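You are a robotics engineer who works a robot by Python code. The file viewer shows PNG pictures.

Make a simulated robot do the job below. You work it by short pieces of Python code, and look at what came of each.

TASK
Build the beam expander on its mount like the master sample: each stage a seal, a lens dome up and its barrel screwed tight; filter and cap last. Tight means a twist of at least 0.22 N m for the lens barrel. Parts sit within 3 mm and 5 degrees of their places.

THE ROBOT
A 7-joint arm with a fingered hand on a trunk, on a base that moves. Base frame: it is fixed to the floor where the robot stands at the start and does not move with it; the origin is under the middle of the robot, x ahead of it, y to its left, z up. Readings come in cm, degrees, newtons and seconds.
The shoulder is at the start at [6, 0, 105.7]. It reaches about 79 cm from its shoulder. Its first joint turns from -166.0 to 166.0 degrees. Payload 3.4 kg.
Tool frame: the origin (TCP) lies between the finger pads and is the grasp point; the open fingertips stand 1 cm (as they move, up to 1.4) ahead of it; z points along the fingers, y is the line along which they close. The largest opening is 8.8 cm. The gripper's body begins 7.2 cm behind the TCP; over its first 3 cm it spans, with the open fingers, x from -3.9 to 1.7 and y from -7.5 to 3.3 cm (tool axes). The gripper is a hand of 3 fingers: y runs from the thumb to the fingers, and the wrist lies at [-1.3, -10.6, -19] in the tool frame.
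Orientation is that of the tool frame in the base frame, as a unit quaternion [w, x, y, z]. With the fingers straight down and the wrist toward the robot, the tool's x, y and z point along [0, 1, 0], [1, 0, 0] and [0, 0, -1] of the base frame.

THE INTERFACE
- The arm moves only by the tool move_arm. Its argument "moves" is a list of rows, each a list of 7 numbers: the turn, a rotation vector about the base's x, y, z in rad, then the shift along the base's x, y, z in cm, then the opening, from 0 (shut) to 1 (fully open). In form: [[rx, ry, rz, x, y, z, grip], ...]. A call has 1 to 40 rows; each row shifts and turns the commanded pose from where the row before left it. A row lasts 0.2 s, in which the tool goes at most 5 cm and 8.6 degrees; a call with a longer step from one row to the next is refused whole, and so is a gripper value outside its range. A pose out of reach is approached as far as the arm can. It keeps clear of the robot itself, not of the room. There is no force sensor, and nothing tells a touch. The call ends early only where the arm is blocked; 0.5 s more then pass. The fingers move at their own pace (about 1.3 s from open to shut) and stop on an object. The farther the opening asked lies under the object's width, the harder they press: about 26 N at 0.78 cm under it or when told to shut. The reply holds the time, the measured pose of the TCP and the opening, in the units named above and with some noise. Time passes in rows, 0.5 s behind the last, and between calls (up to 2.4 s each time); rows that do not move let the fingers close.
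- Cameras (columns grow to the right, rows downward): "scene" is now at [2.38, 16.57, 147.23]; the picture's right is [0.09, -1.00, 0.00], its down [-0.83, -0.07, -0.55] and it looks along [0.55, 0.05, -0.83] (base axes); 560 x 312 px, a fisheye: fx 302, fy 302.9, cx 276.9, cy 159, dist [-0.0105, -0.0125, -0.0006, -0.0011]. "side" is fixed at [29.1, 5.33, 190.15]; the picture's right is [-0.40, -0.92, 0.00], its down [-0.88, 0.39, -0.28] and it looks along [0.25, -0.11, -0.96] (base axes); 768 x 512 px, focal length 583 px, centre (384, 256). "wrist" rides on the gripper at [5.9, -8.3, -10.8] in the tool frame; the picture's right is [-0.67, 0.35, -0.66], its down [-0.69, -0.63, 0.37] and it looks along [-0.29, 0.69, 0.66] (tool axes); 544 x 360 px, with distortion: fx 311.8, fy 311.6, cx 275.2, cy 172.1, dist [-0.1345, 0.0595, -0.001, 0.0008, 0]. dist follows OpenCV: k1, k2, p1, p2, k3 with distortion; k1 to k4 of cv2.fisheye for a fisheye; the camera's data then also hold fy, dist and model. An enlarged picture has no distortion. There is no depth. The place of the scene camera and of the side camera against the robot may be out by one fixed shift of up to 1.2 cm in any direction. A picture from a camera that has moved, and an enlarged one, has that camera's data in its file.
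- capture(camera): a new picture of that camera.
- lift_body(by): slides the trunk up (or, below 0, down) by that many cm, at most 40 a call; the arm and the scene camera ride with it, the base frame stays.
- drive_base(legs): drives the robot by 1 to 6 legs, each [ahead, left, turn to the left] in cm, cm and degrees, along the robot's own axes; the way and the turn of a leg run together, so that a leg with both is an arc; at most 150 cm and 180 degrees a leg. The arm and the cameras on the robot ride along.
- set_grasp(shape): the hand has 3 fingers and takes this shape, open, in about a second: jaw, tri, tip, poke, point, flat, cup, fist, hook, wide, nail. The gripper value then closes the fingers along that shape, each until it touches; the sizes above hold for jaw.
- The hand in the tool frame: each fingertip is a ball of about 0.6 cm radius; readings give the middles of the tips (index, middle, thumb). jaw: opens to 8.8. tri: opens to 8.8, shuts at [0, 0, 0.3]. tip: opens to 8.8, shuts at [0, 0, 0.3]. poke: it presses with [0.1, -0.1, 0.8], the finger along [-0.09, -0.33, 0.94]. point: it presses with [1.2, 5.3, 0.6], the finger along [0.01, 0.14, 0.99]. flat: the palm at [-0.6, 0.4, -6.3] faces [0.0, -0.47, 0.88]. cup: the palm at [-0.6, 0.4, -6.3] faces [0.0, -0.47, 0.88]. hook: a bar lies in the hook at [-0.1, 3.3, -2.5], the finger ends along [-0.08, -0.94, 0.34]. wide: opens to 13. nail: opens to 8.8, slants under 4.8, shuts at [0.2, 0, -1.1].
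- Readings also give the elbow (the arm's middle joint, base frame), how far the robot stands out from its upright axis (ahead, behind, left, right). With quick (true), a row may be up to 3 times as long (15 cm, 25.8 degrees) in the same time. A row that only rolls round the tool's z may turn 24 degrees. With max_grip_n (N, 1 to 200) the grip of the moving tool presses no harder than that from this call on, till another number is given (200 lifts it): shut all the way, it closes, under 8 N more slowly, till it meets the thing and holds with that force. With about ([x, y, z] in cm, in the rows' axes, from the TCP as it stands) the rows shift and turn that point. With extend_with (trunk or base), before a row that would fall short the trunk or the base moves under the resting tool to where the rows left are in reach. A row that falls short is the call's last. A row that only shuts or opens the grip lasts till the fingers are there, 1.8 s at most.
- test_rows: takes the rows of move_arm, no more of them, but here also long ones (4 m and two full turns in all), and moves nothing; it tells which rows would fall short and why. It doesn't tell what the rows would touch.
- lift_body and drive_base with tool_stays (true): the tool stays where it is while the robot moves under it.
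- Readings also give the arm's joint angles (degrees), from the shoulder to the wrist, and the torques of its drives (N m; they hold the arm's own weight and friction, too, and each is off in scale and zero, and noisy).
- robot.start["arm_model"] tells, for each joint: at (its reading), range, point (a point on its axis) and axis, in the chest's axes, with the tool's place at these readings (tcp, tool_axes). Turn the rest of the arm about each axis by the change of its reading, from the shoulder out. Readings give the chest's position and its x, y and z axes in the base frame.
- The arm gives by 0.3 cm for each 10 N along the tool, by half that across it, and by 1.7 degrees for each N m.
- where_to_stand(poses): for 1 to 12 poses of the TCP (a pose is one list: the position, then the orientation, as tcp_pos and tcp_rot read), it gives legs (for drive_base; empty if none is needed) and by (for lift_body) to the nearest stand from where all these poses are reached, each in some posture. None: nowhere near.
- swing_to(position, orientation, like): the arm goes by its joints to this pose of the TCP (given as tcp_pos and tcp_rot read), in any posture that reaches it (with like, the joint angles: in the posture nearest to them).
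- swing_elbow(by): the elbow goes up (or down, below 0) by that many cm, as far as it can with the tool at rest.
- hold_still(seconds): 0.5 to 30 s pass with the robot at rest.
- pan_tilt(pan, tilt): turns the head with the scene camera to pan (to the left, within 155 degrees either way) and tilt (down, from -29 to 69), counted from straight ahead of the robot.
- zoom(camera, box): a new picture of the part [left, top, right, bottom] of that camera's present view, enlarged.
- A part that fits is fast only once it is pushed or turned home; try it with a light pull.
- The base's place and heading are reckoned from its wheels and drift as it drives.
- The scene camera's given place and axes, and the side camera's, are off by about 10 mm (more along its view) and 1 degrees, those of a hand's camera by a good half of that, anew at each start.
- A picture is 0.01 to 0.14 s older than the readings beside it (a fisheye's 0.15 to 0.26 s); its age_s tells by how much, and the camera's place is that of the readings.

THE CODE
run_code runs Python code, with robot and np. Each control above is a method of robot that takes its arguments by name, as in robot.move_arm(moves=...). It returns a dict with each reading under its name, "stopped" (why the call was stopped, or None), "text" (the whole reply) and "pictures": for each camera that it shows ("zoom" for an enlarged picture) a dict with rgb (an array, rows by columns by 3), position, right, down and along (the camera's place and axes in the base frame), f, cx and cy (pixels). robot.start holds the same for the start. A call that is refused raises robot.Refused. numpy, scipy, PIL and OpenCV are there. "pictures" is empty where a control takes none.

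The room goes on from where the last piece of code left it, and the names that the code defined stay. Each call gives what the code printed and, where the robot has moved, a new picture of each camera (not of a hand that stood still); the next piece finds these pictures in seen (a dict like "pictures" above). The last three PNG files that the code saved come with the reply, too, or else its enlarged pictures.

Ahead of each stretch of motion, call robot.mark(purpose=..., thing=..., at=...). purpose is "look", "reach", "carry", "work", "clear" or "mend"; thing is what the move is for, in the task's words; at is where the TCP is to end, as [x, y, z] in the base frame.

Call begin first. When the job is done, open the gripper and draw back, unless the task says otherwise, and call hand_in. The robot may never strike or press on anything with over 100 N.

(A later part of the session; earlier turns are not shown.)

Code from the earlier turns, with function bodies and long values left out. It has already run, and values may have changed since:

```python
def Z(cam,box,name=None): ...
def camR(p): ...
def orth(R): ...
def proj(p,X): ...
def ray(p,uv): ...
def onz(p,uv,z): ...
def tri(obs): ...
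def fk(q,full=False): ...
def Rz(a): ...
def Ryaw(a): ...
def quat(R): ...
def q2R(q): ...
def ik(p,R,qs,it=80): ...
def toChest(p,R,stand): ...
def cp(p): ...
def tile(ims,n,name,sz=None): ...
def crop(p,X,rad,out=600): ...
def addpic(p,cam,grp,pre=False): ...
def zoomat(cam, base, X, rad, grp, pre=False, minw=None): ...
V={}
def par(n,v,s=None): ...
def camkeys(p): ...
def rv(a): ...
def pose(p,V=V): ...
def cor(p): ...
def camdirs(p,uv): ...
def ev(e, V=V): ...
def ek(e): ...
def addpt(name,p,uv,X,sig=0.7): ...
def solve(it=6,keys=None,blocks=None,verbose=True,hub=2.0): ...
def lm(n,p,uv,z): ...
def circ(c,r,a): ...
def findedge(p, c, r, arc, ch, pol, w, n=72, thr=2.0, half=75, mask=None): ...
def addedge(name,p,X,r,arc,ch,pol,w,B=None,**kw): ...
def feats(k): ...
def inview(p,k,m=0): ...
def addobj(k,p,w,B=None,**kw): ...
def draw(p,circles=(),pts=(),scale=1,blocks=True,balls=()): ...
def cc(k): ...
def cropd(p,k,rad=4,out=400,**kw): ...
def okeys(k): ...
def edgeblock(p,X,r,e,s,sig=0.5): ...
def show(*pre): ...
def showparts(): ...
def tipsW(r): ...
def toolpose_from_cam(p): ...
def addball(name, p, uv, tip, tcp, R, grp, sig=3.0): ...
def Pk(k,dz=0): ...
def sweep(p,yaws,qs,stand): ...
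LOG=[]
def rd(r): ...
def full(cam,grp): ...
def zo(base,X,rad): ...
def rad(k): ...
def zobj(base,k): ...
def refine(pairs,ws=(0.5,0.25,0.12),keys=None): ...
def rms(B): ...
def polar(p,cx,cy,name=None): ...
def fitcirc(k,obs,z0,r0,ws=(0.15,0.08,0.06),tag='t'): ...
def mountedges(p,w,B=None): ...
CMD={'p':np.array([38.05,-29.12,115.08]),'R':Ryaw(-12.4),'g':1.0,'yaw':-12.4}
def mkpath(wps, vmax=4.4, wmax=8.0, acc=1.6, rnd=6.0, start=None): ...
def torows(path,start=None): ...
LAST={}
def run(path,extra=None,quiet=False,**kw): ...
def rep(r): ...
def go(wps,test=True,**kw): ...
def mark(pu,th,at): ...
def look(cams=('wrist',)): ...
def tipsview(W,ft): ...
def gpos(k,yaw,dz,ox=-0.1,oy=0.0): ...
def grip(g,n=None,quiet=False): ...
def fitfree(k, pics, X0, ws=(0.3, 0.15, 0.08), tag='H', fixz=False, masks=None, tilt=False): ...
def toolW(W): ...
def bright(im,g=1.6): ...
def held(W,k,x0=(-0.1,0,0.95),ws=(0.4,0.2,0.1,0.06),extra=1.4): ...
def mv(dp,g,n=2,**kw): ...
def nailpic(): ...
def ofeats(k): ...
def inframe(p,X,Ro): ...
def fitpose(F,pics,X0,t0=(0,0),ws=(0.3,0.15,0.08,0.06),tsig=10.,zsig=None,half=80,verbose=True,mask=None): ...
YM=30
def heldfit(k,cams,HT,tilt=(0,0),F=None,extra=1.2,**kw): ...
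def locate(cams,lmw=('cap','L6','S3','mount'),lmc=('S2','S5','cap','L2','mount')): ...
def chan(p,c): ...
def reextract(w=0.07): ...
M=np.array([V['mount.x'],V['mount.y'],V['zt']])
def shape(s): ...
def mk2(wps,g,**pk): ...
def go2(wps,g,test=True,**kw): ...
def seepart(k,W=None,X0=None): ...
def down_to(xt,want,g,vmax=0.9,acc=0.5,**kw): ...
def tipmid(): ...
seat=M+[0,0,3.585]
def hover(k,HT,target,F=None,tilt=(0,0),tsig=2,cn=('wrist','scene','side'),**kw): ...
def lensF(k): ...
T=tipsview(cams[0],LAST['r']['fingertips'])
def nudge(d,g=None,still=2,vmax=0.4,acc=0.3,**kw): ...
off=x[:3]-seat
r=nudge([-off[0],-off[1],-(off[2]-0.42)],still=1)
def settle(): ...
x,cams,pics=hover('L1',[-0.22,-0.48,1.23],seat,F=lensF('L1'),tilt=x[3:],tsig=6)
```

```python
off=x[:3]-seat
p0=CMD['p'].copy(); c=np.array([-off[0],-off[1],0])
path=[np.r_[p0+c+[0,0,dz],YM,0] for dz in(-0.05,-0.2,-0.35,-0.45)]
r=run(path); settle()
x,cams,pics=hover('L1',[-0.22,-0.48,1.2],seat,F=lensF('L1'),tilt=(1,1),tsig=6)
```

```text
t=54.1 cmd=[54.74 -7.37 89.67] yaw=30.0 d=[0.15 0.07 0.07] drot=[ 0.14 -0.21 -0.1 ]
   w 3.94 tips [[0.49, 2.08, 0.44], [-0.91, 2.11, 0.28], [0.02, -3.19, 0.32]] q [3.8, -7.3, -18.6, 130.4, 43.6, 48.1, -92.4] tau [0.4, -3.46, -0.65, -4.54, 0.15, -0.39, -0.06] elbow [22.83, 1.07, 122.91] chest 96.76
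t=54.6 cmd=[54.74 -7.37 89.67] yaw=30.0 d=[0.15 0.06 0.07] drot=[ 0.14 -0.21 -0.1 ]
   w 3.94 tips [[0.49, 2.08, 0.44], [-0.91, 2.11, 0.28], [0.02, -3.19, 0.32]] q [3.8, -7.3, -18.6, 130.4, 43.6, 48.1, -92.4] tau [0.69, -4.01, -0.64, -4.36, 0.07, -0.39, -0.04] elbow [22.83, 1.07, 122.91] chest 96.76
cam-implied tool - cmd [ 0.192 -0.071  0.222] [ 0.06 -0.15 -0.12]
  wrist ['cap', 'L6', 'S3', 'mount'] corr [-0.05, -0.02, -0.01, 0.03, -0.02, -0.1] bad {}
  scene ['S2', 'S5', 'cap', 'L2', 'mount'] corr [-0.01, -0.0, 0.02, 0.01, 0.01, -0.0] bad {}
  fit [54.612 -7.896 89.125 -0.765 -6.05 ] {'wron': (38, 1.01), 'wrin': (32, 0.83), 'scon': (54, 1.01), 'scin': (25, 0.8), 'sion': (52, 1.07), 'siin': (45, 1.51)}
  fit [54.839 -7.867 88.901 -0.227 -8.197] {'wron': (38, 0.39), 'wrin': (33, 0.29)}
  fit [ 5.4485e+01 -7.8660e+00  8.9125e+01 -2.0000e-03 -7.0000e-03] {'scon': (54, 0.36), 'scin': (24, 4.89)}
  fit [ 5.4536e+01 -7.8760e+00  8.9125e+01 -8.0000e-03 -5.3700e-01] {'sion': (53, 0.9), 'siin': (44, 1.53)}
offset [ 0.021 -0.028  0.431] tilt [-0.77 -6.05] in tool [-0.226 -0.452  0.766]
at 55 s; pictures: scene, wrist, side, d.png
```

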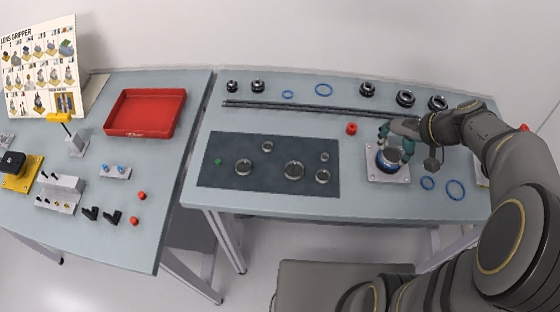

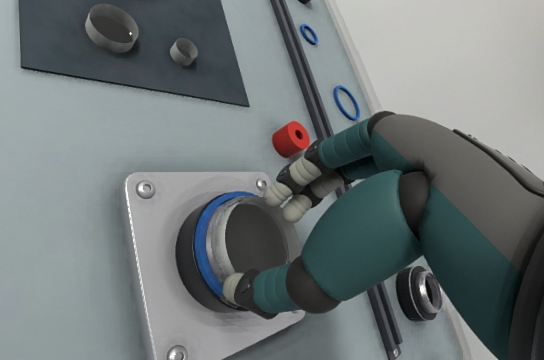

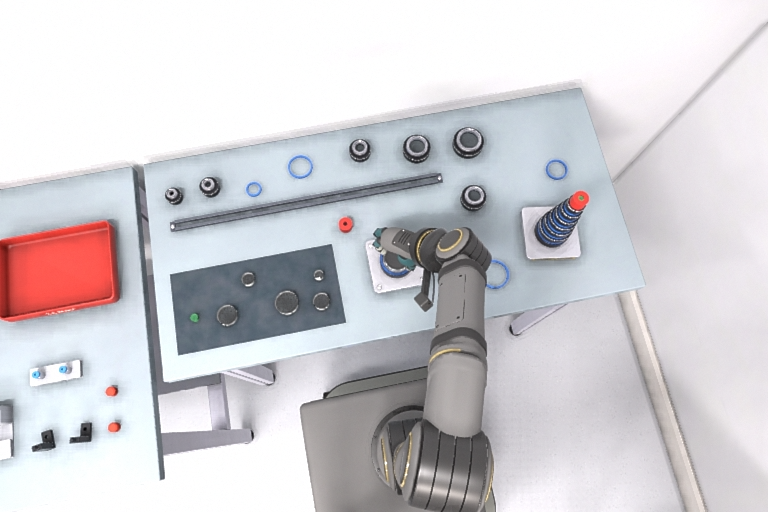

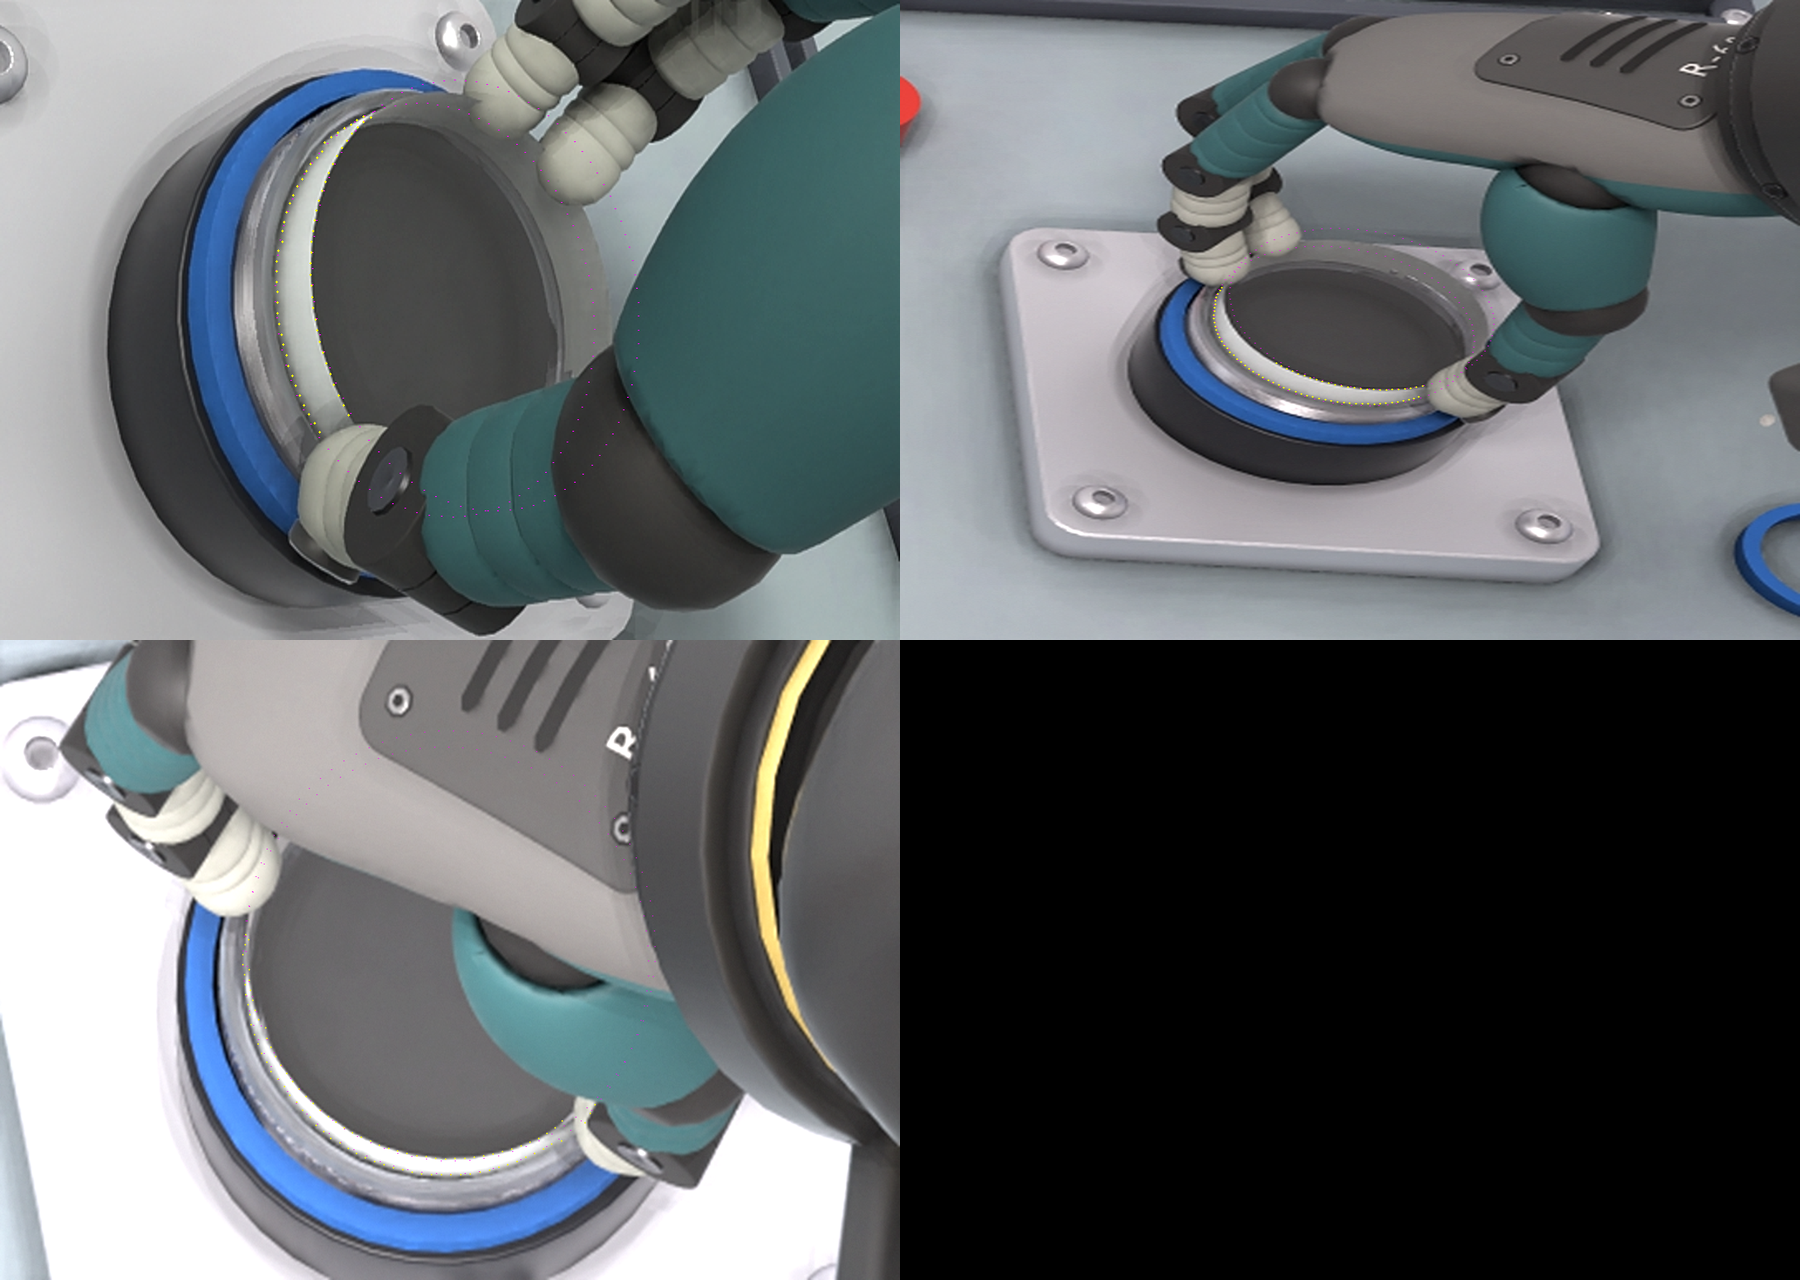

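```python
def topfit(k,pics,X0,tilt=(0,0),**kw):
    h=V[k+'.h']; r_=V[k+'.r']
    F=[('in',h,r_,'near','lens',1),('of',h,r_,list(np.r_[140:221:3]),'lens',1)]
    x,ims=fitpose(F,pics,X0,tilt,ws=(0.15,0.08,0.05),tsig=6,**kw); print('offset',(x[:3]-X0).round(3),'tilt',x[3:].round(2)); return x,ims
x,ims=topfit('L1',pics,seat)
x1,ims=fitpose([('in',V['L1.h'],V['L1.r'],'near','lens',1)],pics,seat,(0,0),ws=(0.15,0.08,0.05),tsig=6); print((x1[:3]-seat).round(3))
tile([bright(i,1.2) for i in ims],2,'d.png',(900,640))
```

```text
fit [54.573 -7.928 88.772 -0.418  0.195] {'wrin': (33, 0.07), 'wrof': (14, 1.11), 'scin': (47, 0.1), 'scof': (17, 0.19), 'siin': (47, 0.22)}
offset [-0.019 -0.06   0.078] tilt [-0.42  0.2 ]
  fit [54.587 -7.93  88.8   -0.733 -0.552] {'wrin': (33, 0.09), 'scin': (47, 0.07), 'siin': (47, 0.18)}
[-0.004 -0.062  0.106]
at 55 s; pictures: d.png
```

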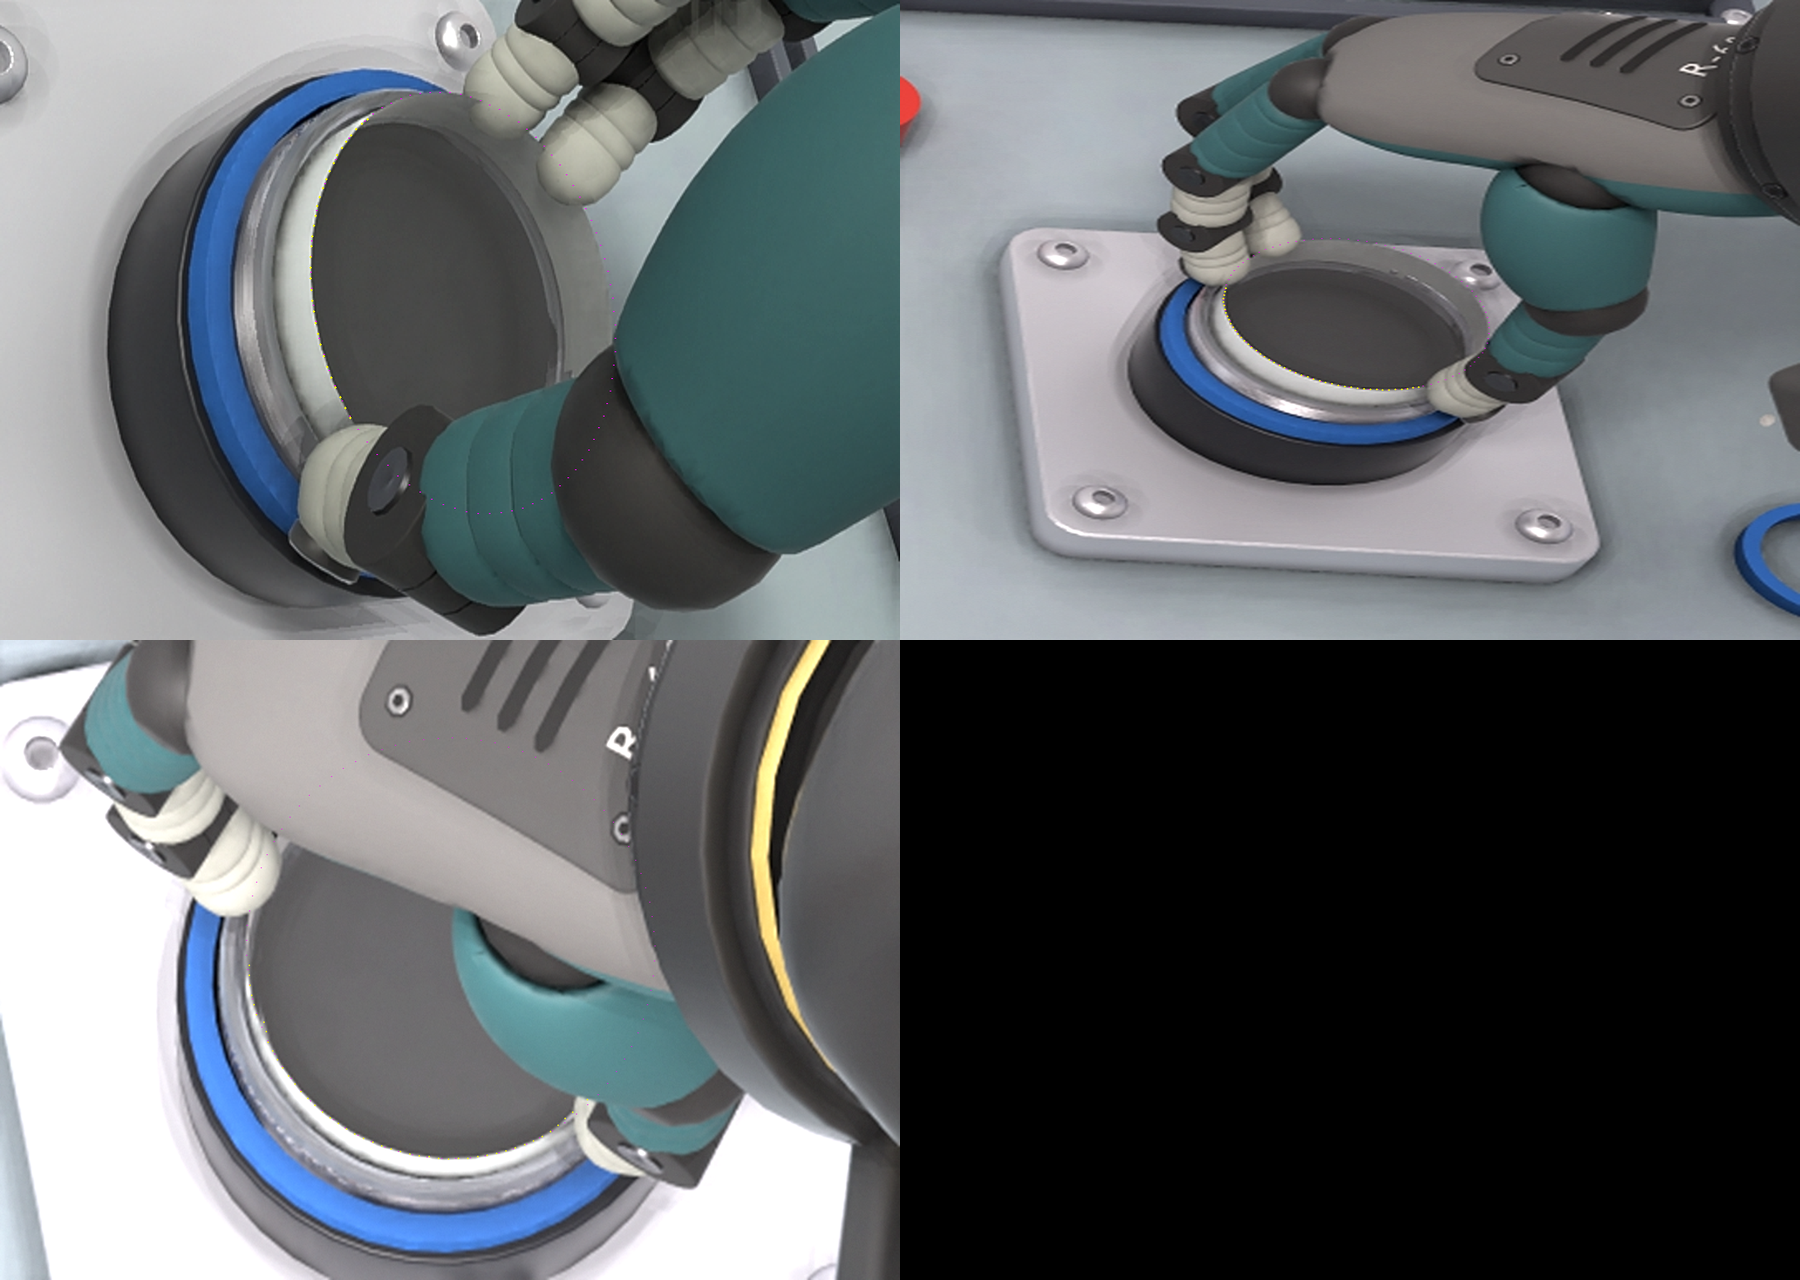

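```python
def release(g,up=4.0,shift=(0,0,0),what=''):
    mark('clear',what,CMD['p']+[0,0,up])
    p0=CMD['p']+np.array(shift); y=CMD['yaw']
    path=([np.r_[p0,y,CMD['g']]] if np.any(shift) else [])+[np.r_[p0,y,g]]+[np.r_[p0+[0,0,up*a],y,g] for a in(0.08,0.33,0.72,1.0)]
    return run(path)
r=release(0.76,3.5,(0,0.04,0),'first lens')
cams=look(('wrist','scene','side')); locate(cams)
pics=[zo(c,seat+[0,0,0.3],3.6) for c in cams]
x1,ims=fitpose([('in',V['L1.h'],V['L1.r'],'near','lens',1)],pics,seat,(0,0),ws=(0.15,0.08,0.05),tsig=6); print((x1[:3]-seat).round(3))
tile([bright(i,1.2) for i in ims],2,'d.png',(900,640))
```

```text
t=57.3 cmd=[54.74 -7.33 93.17] yaw=30.0 d=[-0.   -0.07 -0.  ] drot=[ 0.14 -0.21 -0.1 ]
   w 6.7 tips [[0.51, 3.91, 0.38], [-0.93, 3.84, 0.31], [-0.02, -4.04, 0.19]] q [4.3, -11.0, -17.4, 127.0, 38.6, 52.5, -85.4] tau [0.17, -3.92, 0.05, -4.98, 0.34, 0.05, 0.06] elbow [21.2, 1.81, 122.95] chest 96.76
cam-implied tool - cmd [ 0.022 -0.203  0.092] [ 0.05 -0.2  -0.17]
  wrist ['cap', 'L6', 'S3', 'mount'] corr [0.05, 0.08, 0.02, 0.0, 0.06, -0.02] bad {}
  scene ['S2', 'S5', 'cap', 'L2', 'mount'] corr [-0.0, 0.0, 0.02, 0.01, 0.01, -0.0] bad {}
  fit [54.569 -7.925 88.794 -0.747 -0.342] {'wrin': (44, 0.19), 'scin': (57, 0.07), 'siin': (53, 0.29)}
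[-0.022 -0.057  0.1  ]
at 57 s; pictures: scene, wrist, side, d.png
```

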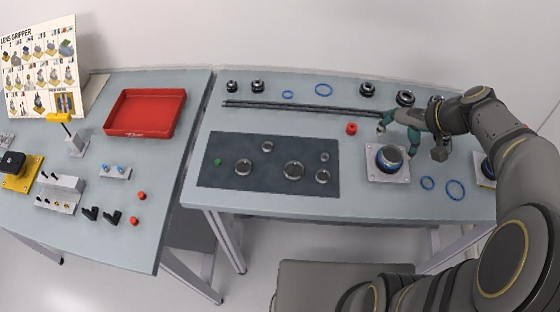

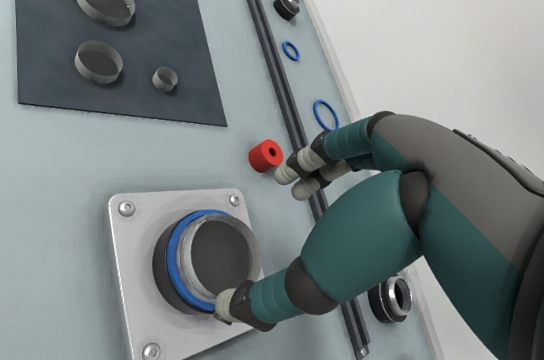

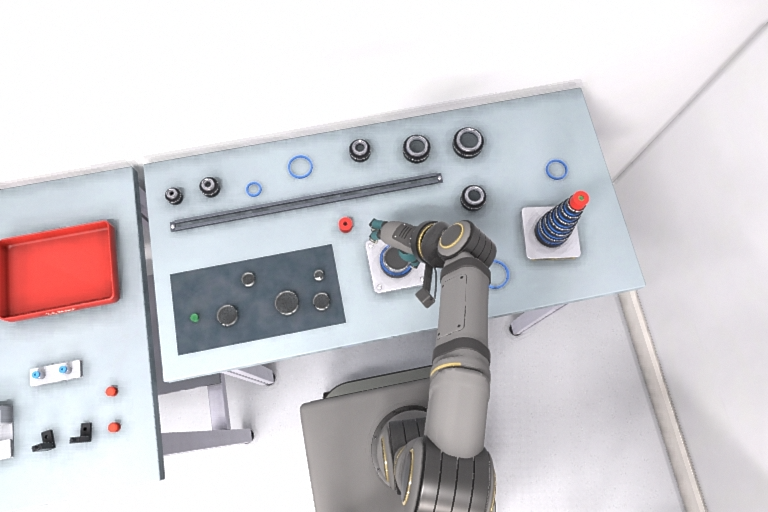

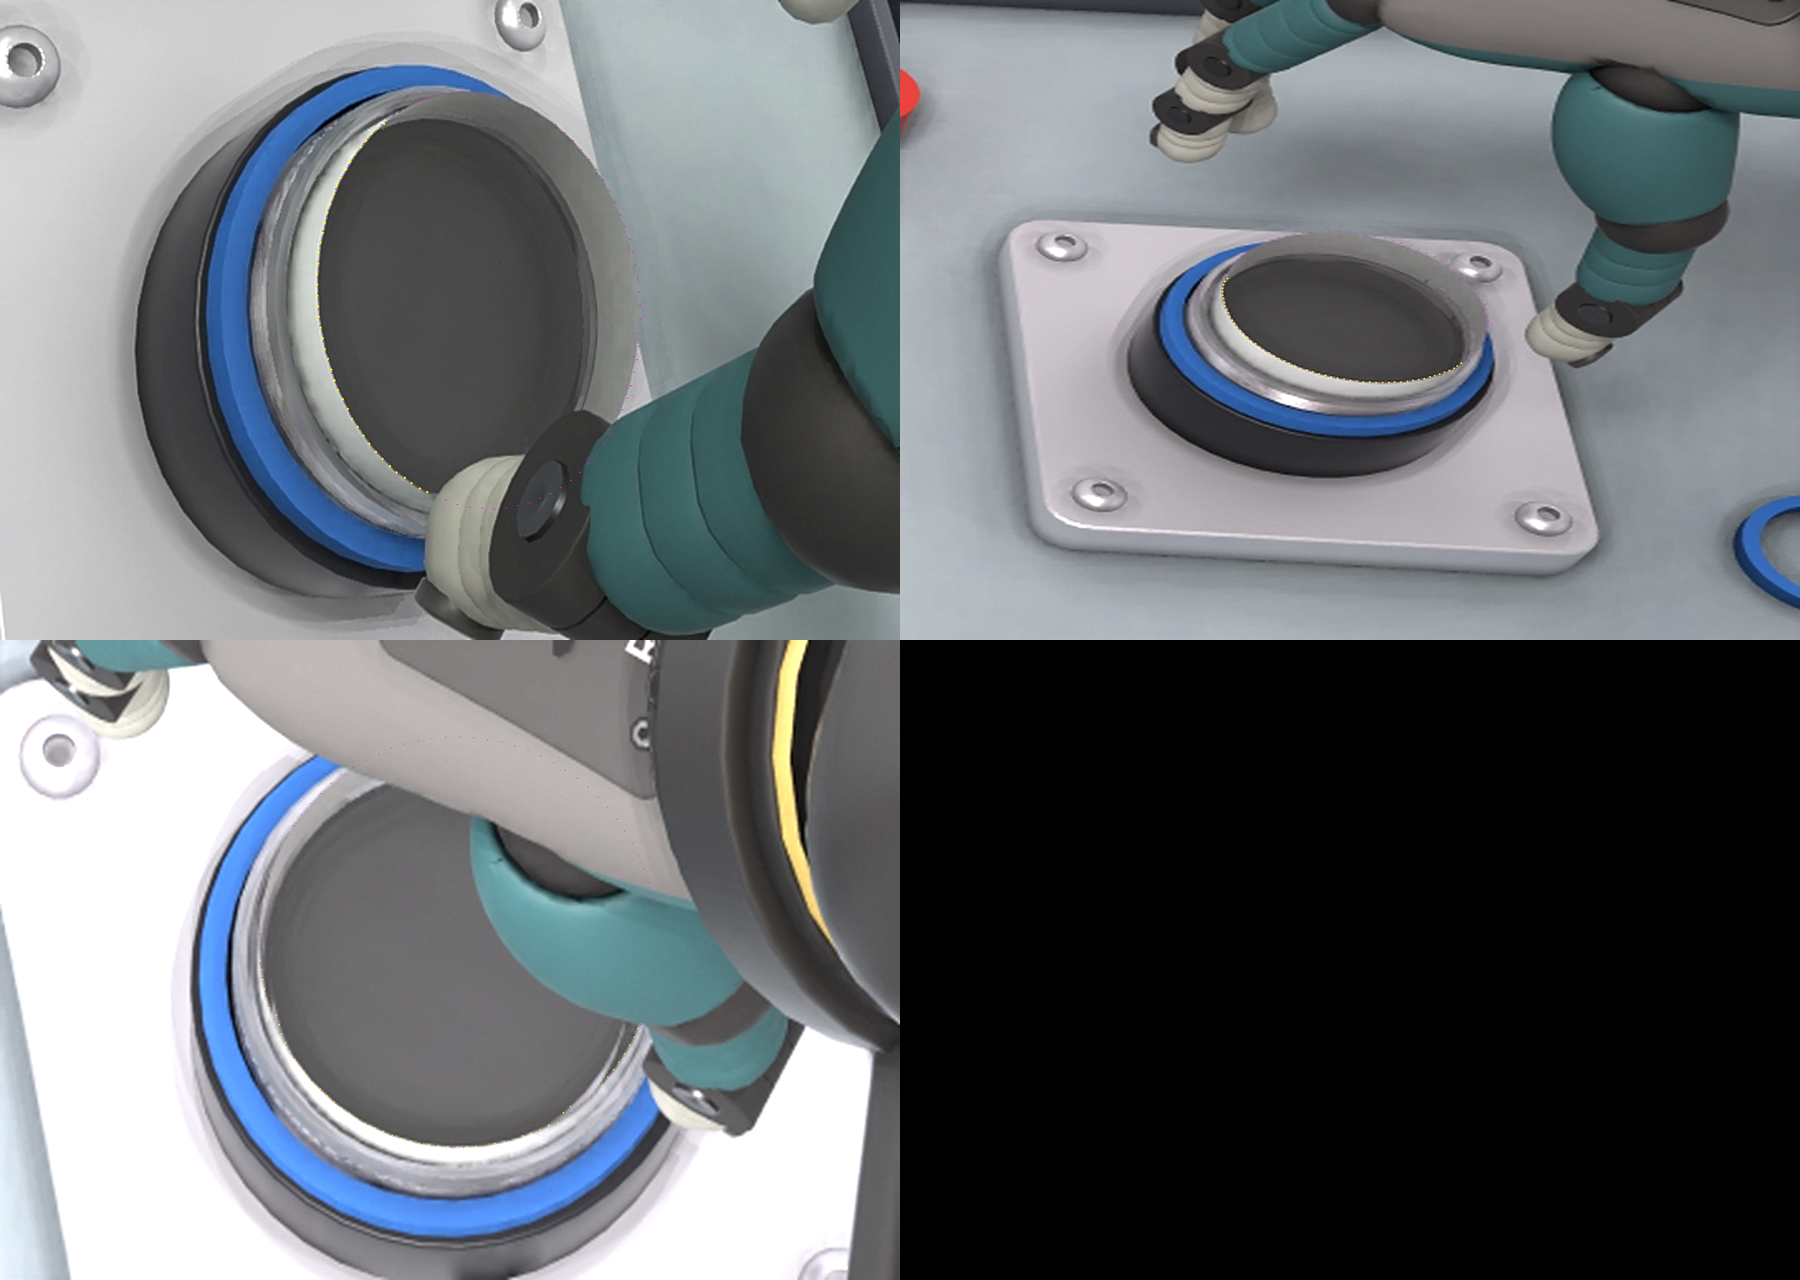

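```python
def troll(z,y0,y1,step=8):
    rows=[[0,0,0,0,0,float(z-CMD['p'][2]),0.8]]
    def seg(a,b):
        n=int(np.ceil(abs(b-a)/step)); return [[0,0,float(np.radians((b-a)/n)),0,0,0,0.8]]*n
    n0=int(np.ceil(abs(y0-CMD['yaw'])/60)) 
    rows+=[[0,0,float(np.radians((y0-CMD['yaw'])/n0)),0,0,0,0.8]]*n0 if n0 else []
    n=int(np.ceil(abs(y1-y0)/12)); rows+=[[0,0,float(np.radians((y1-y0)/n)),0,0,0,0.8]]*n
    t=robot.test_rows(moves=rows)['text']; print(z,y0,y1,len(rows),n0+1,t.split('\nfingertips')[0])
for z in (90,101):
    troll(z,30,200); troll(z,120,-240); troll(z,150,-210)
```

```text
90 30 200 16 1 every row is in reach
90 120 -240 33 3 would fall short: row 33 (row 33: joint 6, 7 at its end (1 is at the shoulder); short by 0.1 cm and 12.0 degrees; another posture of the arm reaches the last pose; with extend_with the robot looks for a place from which the rows are in reach)
90 150 -210 33 3 every row is in reach
101 30 200 16 1 would fall short: row 11, 12, 13, 14, 15, 16 (row 11: joint 6 at its end (1 is at the shoulder); short by 0.2 cm and 6.0 degrees; another posture of the arm reaches the last pose; with extend_with the robot looks for a place from which the rows are in reach)
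101 120 -240 33 3 would fall short: row 28, 29, 30, 31, 32, 33 (row 28: joint 6 at its end (1 is at the shoulder); short by 0.0 cm and 11.0 degrees; another posture of the arm reaches the last pose; with extend_with the robot looks for a place from which the rows are in reach)
101 150 -210 33 3 would fall short: row 3, 4, 30, 31, 32, 33 (row 3: joint 6 at its end (1 is at the shoulder); short by 0.0 cm and 16.0 degrees; the last pose is in reach with the trunk moved by 5.0 cm; with extend_with the robot looks for a place from which the rows are in reach)
at 57 s; pictures: scene, wrist, side
```

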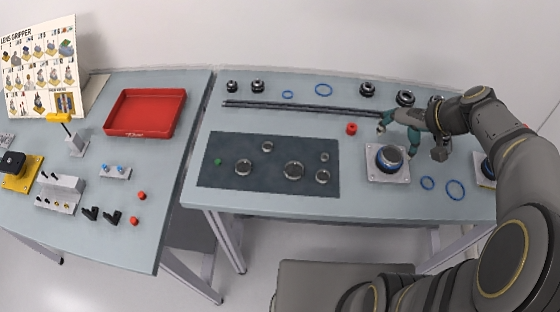

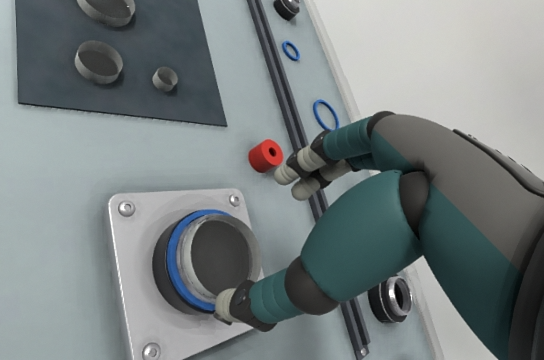

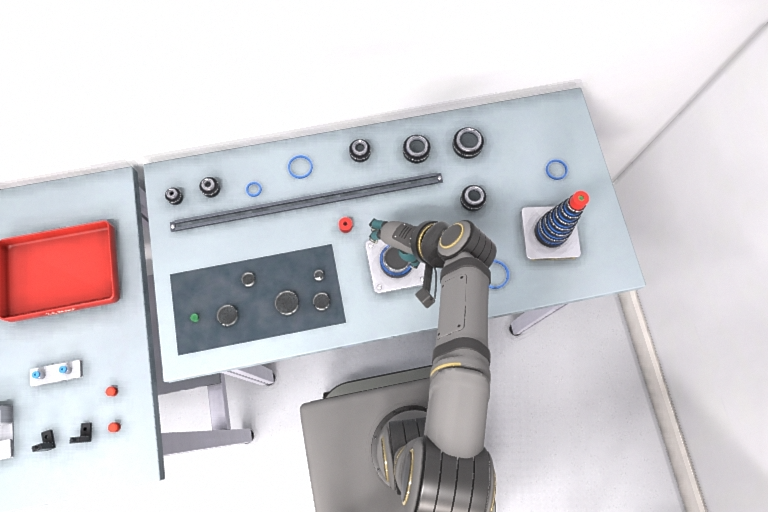

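```python
print('rail',[V[n] for n in('r0.x','r0.y','r1.x','r1.y')])
gb=gpos('B1',0,1.3,ox=-0.15)
mark('reach','first barrel',gb)
r=go2([((gb[0],gb[1],93.2),0),(gb+[0,0,3.0],0)],7.4/8.8,rnd=3)
def barF(k): return ofeats(k)+[('top',1.78,V[k+'.r']-0.008,list(np.r_[98:128:2,232:262:2]),'lum',1)]
def seepart(k,W=None,X0=None,F=None,ws=(0.3,0.15,0.08)):
    W=W or look(); X0=Pk(k) if X0 is None else X0; pz=zo(W,X0+[0,0,0.6 if k[0]!='B' else 1.2],rad(k)+1.2)
    x,ims=fitpose(F or (barF(k) if k[0]=='B' else ofeats(k)),[pz],X0,(0,0),ws=ws,tsig=0.05); t,R=toolW(W); xt=R.T@(x[:3]-t)
    print(k,'seen-model',(x[:3]-X0).round(2),'in tool',xt.round(3)); return xt,ims[0],W,pz
xt,im,W,pz=seepart('B1'); tile([bright(im)],1,'d.png')
```

```text
rail [np.float64(77.5949667239446), np.float64(27.593051355093902), np.float64(66.82572868837303), np.float64(-22.26872108787558)]
t=59.7 cmd=[ 71.04 -30.08  89.41] yaw=0.0 d=[ 0.12 -0.22 -0.1 ] drot=[-0.08 -0.24 -0.16]
   w 7.36 tips [[0.51, 4.29, 0.37], [-0.89, 4.3, 0.29], [-0.02, -4.35, 0.17]] q [15.0, 42.8, -25.2, 66.5, 52.8, 54.6, -67.2] tau [-0.03, -12.55, -1.39, -4.65, 0.44, -0.24, 0.0] elbow [40.71, -8.02, 113.44] chest 96.68
cam-implied tool - cmd [ 0.167 -0.137 -0.106] [ 0.13 -0.11 -0.13]
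  fit [ 7.0955e+01 -3.0241e+01  8.4950e+01  1.0000e-03  2.0000e-03] {'wron': (50, 0.13), 'wrwl': (47, 0.11), 'wrtop': (15, 0.09)}
B1 seen-model [-0.09 -0.01 -0.16] in tool [-0.038 -0.261  4.352]
at 60 s; pictures: scene, wrist, side, d.png
```

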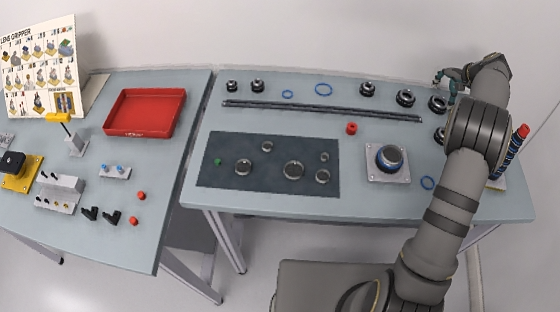

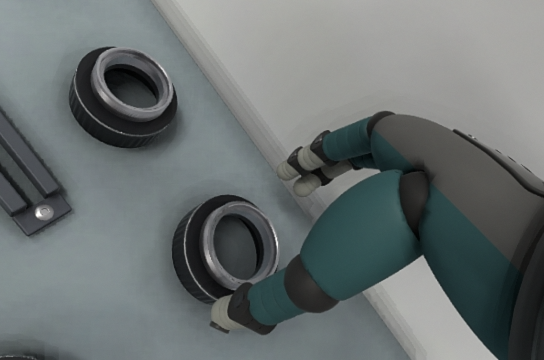

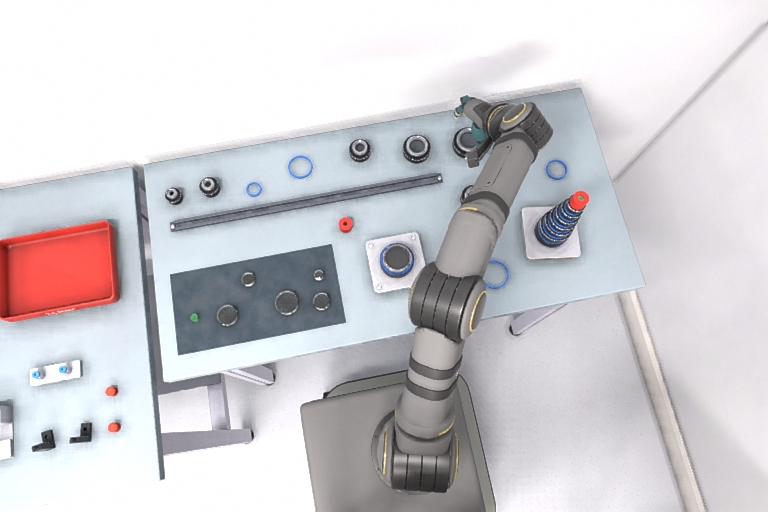

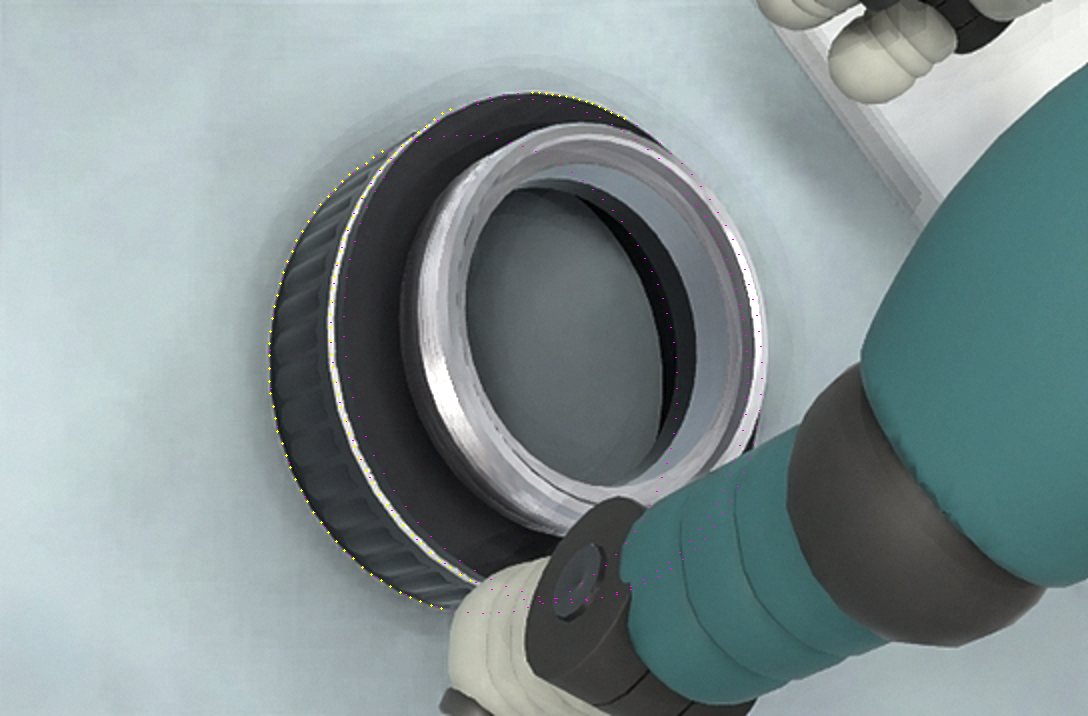

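```python
r=down_to(xt,(-0.14,0,1.32),CMD['g'],vmax=1.2,acc=0.6)
r=grip(0,15)
W=look(); t,R=toolW(W); xt,im,W,pz=seepart('B1',W,t+R@np.array([-0.14,tipmid(),1.32])); HT=xt
YB=125
fin=M+[0,0,3.4]
mark('carry','first barrel',fin+[0,0,0.4]-Ryaw(YB)@HT)
hov=fin+[0,0,2.0]-Ryaw(YB)@HT-[0.1,-0.1,0.05]
r=go2([(CMD['p']+[0,0,7.5],5),((hov[0],hov[1],94.2),YB),(hov,YB)],0,vmax=4.0,acc=1.3,rnd=4)
settle()
x,cams,pics=hover('B1',HT,fin,F=barF('B1'),tsig=3,lmw=('cap','L6','L2','L4','mount'))
```

```text
t=61.7 cmd=[ 70.78 -29.97  86.38] yaw=0.0 d=[ 0.2  -0.05 -0.12] drot=[-0.08 -0.24 -0.16]
   w 7.36 tips [[0.51, 4.29, 0.37], [-0.89, 4.3, 0.29], [-0.02, -4.35, 0.17]] q [15.7, 43.6, -23.2, 70.6, 54.7, 50.5, -71.3] tau [0.21, -12.48, -1.5, -4.63, 0.37, -0.19, 0.01] elbow [40.59, -8.39, 113.47] chest 96.68
t=63.1 cmd=[ 70.78 -29.97  86.38] yaw=0.0 d=[ 0.2  -0.04 -0.12] drot=[-0.08 -0.24 -0.16]
   w 5.58 tips [[0.56, 3.45, 0.37], [-0.93, 3.4, 0.28], [0.02, -3.43, 0.19]] q [15.7, 43.6, -23.2, 70.6, 54.7, 50.5, -71.3] tau [0.14, -12.14, -1.75, -4.79, 0.4, -0.15, 0.05] elbow [40.59, -8.39, 113.47] chest 96.68
cam-implied tool - cmd [ 0.137 -0.068  0.013] [ 0.12 -0.15 -0.11]
  fit [ 7.0913e+01 -3.0239e+01  8.5114e+01  2.0000e-03  1.0000e-03] {'wron': (41, 0.1), 'wrwl': (40, 0.13), 'wrtop': (14, 0.11)}
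B1 seen-model [-0.04 -0.06  0.04] in tool [-0.198 -0.007  1.275]
t=67.5 cmd=[54.33 -7.88 91.73] yaw=125.0 d=[ 0.24  0.07 -0.05] drot=[0.   0.   0.17]
   w 5.07 tips [[0.48, 3.24, 0.3], [-0.89, 3.24, 0.28], [-0.04, -3.21, 0.33]] q [10.0, 20.7, -3.8, 92.6, 18.2, 99.8, -153.7] tau [0.0, -8.45, -0.23, -4.12, 0.23, 0.39, 0.07] elbow [34.82, -2.32, 120.16] chest 96.72
t=68.0 cmd=[54.33 -7.88 91.73] yaw=125.0 d=[ 0.25  0.06 -0.05] drot=[-0.14  0.07  0.06]
   w 5.07 tips [[0.48, 3.24, 0.3], [-0.89, 3.24, 0.28], [-0.04, -3.21, 0.33]] q [10.0, 20.7, -3.8, 92.6, 18.2, 99.8, -153.7] tau [0.29, -9.05, -0.33, -4.52, 0.22, 0.46, 0.06] elbow [34.82, -2.32, 120.16] chest 96.72
cam-implied tool - cmd [ 0.205 -0.01  -0.001] [-0.21  0.03  0.03]
  wrist ['L6', 'L2', 'L4', 'mount'] corr [-0.02, -0.02, 0.07, 0.03, -0.05, 0.02] bad {'L4:on@304': 2.44}
  scene ['S2', 'S5', 'cap', 'L2', 'mount'] corr [-0.01, 0.0, 0.01, 0.0, -0.0, -0.01] bad {}
  fit [54.612 -7.722 90.539 -0.617  0.603] {'wron': (31, 0.17), 'wrwl': (35, 0.11), 'wrtop': (12, 0.15), 'scon': (33, 0.33), 'scwl': (34, 0.05), 'sctop': (29, 0.1), 'sion': (11, 1.82), 'siwl': (14, 0.3), 'sitop': (10, 0.14)}
  fit [54.614 -7.73  90.547 -0.683  0.487] {'wron': (31, 0.2), 'wrwl': (35, 0.05), 'wrtop': (12, 0.16)}
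  fit [ 5.4631e+01 -7.7150e+00  9.0539e+01 -7.0000e-03  7.0000e-03] {'scon': (33, 0.45), 'scwl': (34, 0.44), 'sctop': (29, 0.31)}
  fit [ 5.4634e+01 -7.7090e+00  9.0539e+01  1.0000e-03  3.0000e-03] {'sion': (11, 2.12), 'siwl': (14, 0.27), 'sitop': (10, 0.14)}
offset [0.02  0.146 2.03 ] tilt [-0.62  0.6 ] in tool [-0.18   0.098  1.265]
at 68 s; pictures: scene, wrist, side, d.png
```

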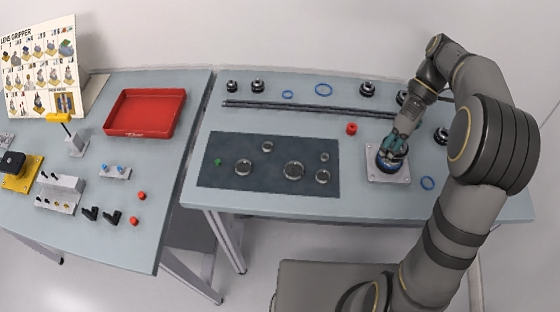

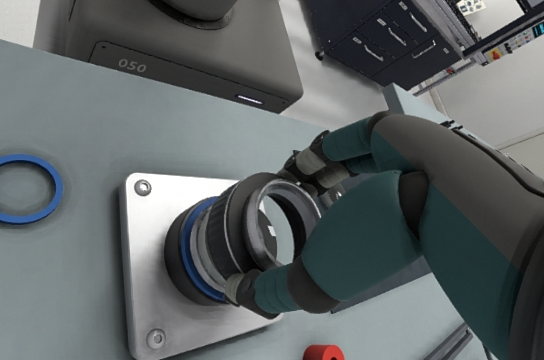

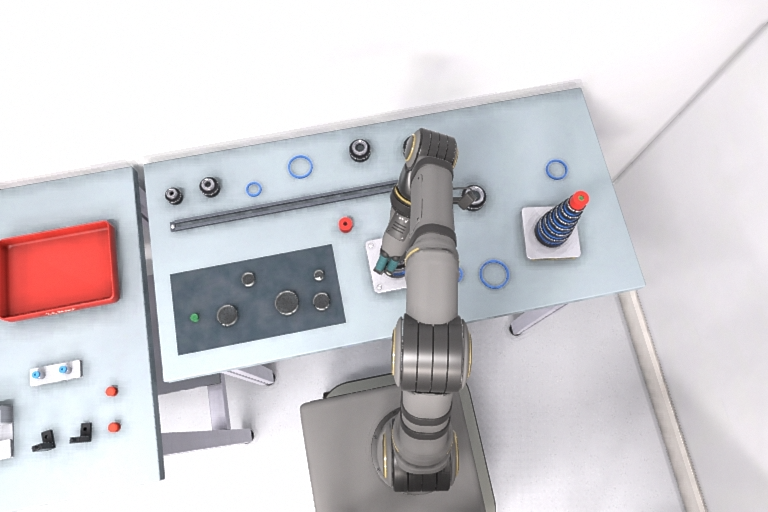

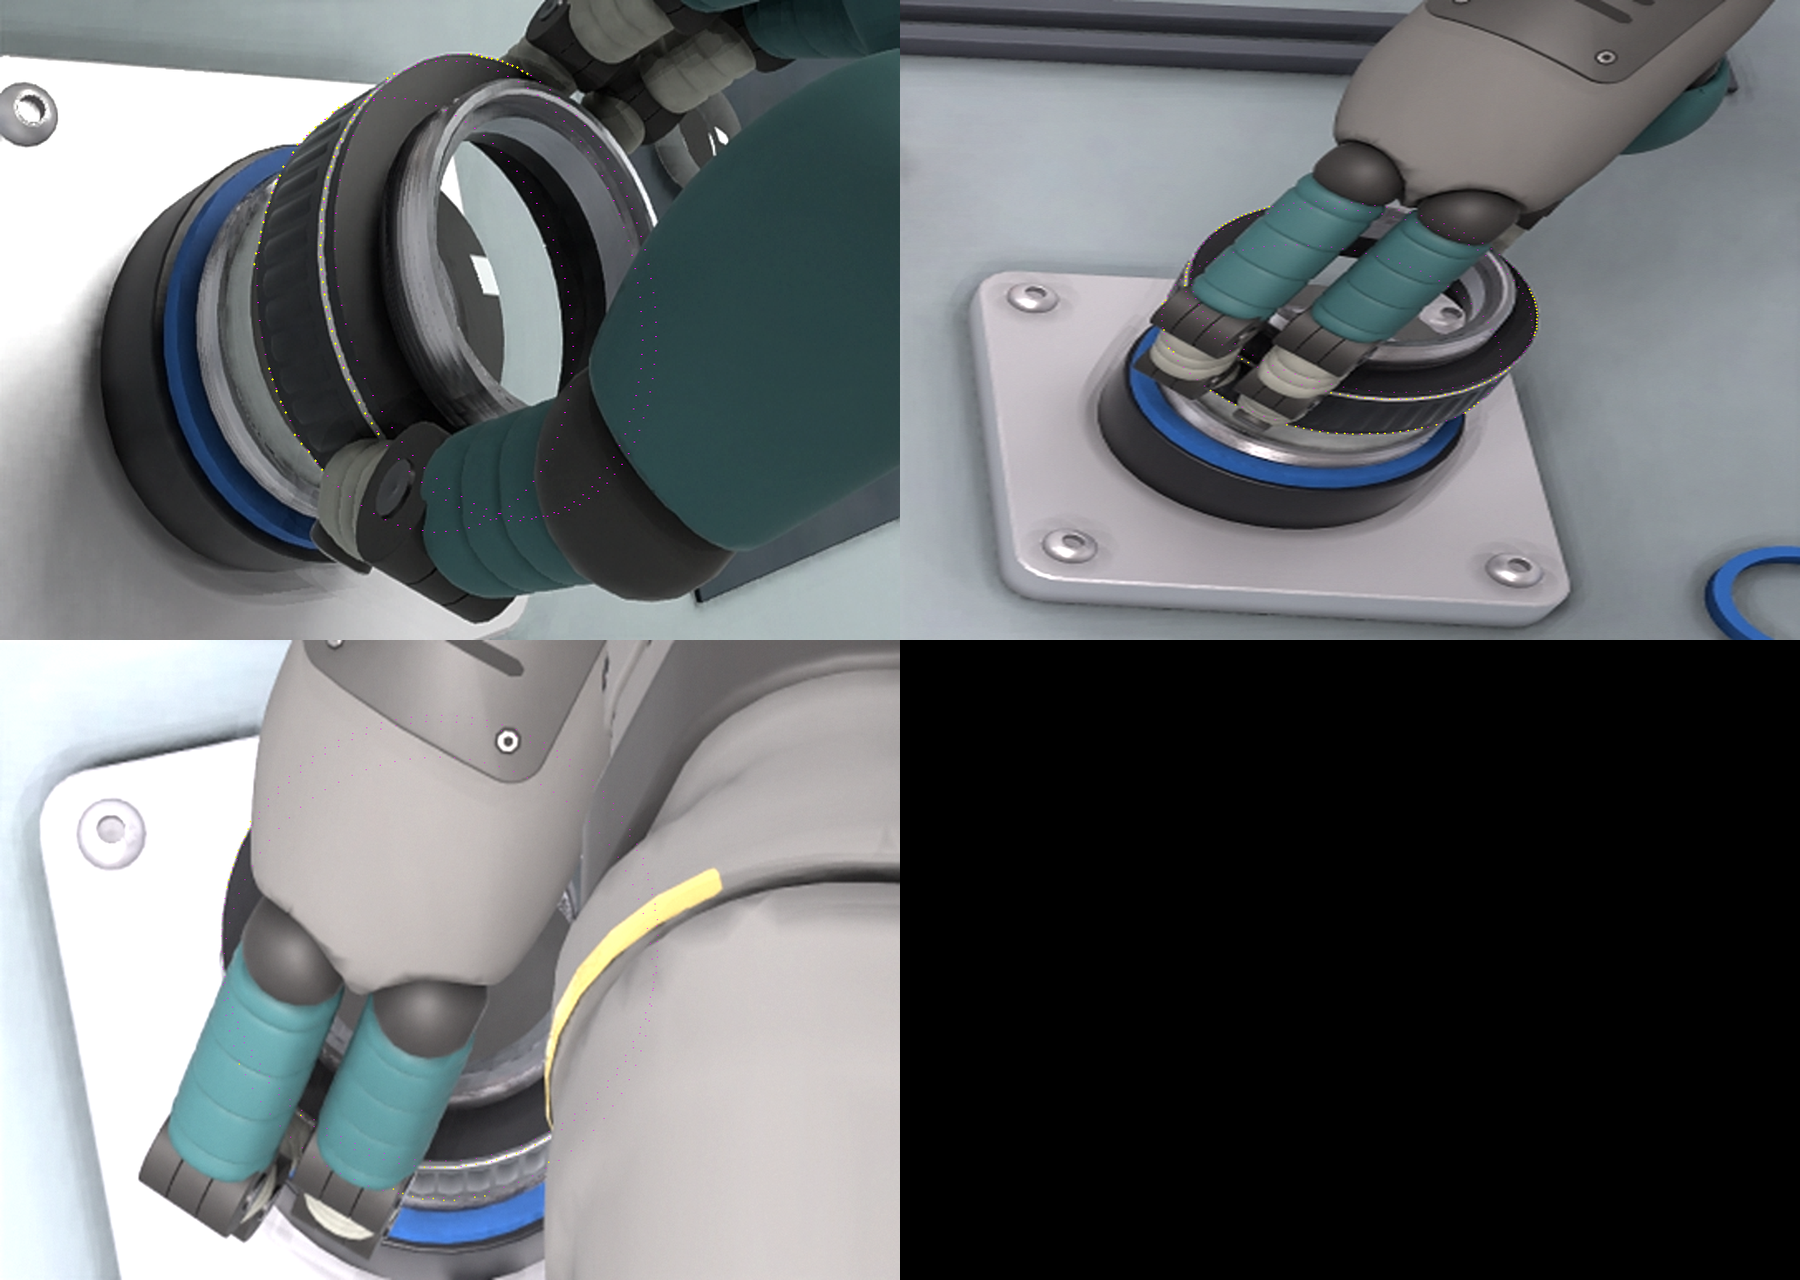

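```python
TAU0=np.mean([l['joint torques'] for l in LOG[-1:]]+[LAST['r']['joint torques']],axis=0)
off=x[:3]-fin
r=nudge([-off[0],-off[1],-(off[2]-0.55)],still=0,vmax=0.6,acc=0.4); settle()
LMB=('S5','mount')
x,cams,pics=hover('B1',[-0.18,0.1,1.265],fin,F=barF('B1'),tsig=3,cn=('wrist','scene'),lmw=LMB)
```

```text
t=69.4 cmd=[54.3  -8.02 90.25] yaw=125.0 d=[ 0.14  0.03 -0.1 ] drot=[-0.14  0.07  0.02]
   w 5.07 tips [[0.48, 3.24, 0.3], [-0.89, 3.24, 0.28], [-0.08, -3.09, 0.33]] q [10.3, 21.8, -3.8, 94.0, 18.0, 97.5, -154.7] tau [-0.31, -9.58, -0.18, -4.16, 0.21, 0.38, 0.1] elbow [35.27, -2.53, 119.6] chest 96.72
t=69.9 cmd=[54.3  -8.02 90.25] yaw=125.0 d=[ 0.14  0.06 -0.1 ] drot=[-0.14  0.07  0.06]
   w 5.07 tips [[0.48, 3.24, 0.3], [-0.89, 3.24, 0.28], [-0.08, -3.09, 0.33]] q [10.3, 21.8, -3.8, 94.0, 18.1, 97.5, -154.6] tau [0.26, -8.94, -0.29, -4.36, 0.18, 0.47, 0.05] elbow [35.27, -2.53, 119.6] chest 96.72
cam-implied tool - cmd [ 0.071 -0.107 -0.042] [-0.22  0.04 -0.01]
  wrist ['S5', 'mount'] corr [0.1, 0.06, 0.05, 0.08, -0.03, 0.1] bad {}
  scene ['S2', 'S5', 'cap', 'L2', 'mount'] corr [-0.01, 0.0, 0.01, 0.01, -0.0, -0.0] bad {}
  fit [54.564 -7.878 89.022 -0.621  0.383] {'wrwl': (34, 0.06), 'wrtop': (11, 0.11), 'scon': (15, 0.72), 'scwl': (32, 0.04), 'sctop': (30, 0.08)}
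  fit [ 5.4584e+01 -7.9060e+00  8.9069e+01 -5.4500e-01  5.0000e-03] {'wrwl': (32, 0.06), 'wrtop': (11, 0.13)}
  fit [ 5.4580e+01 -7.8700e+00  8.9022e+01 -5.0000e-03  3.0000e-03] {'scon': (16, 0.66), 'scwl': (34, 0.21), 'sctop': (30, 0.26)}
offset [-0.028 -0.01   0.513] tilt [-0.62  0.38] in tool [-0.186  0.086  1.25 ]
at 70 s; pictures: scene, wrist, side, d.png
```

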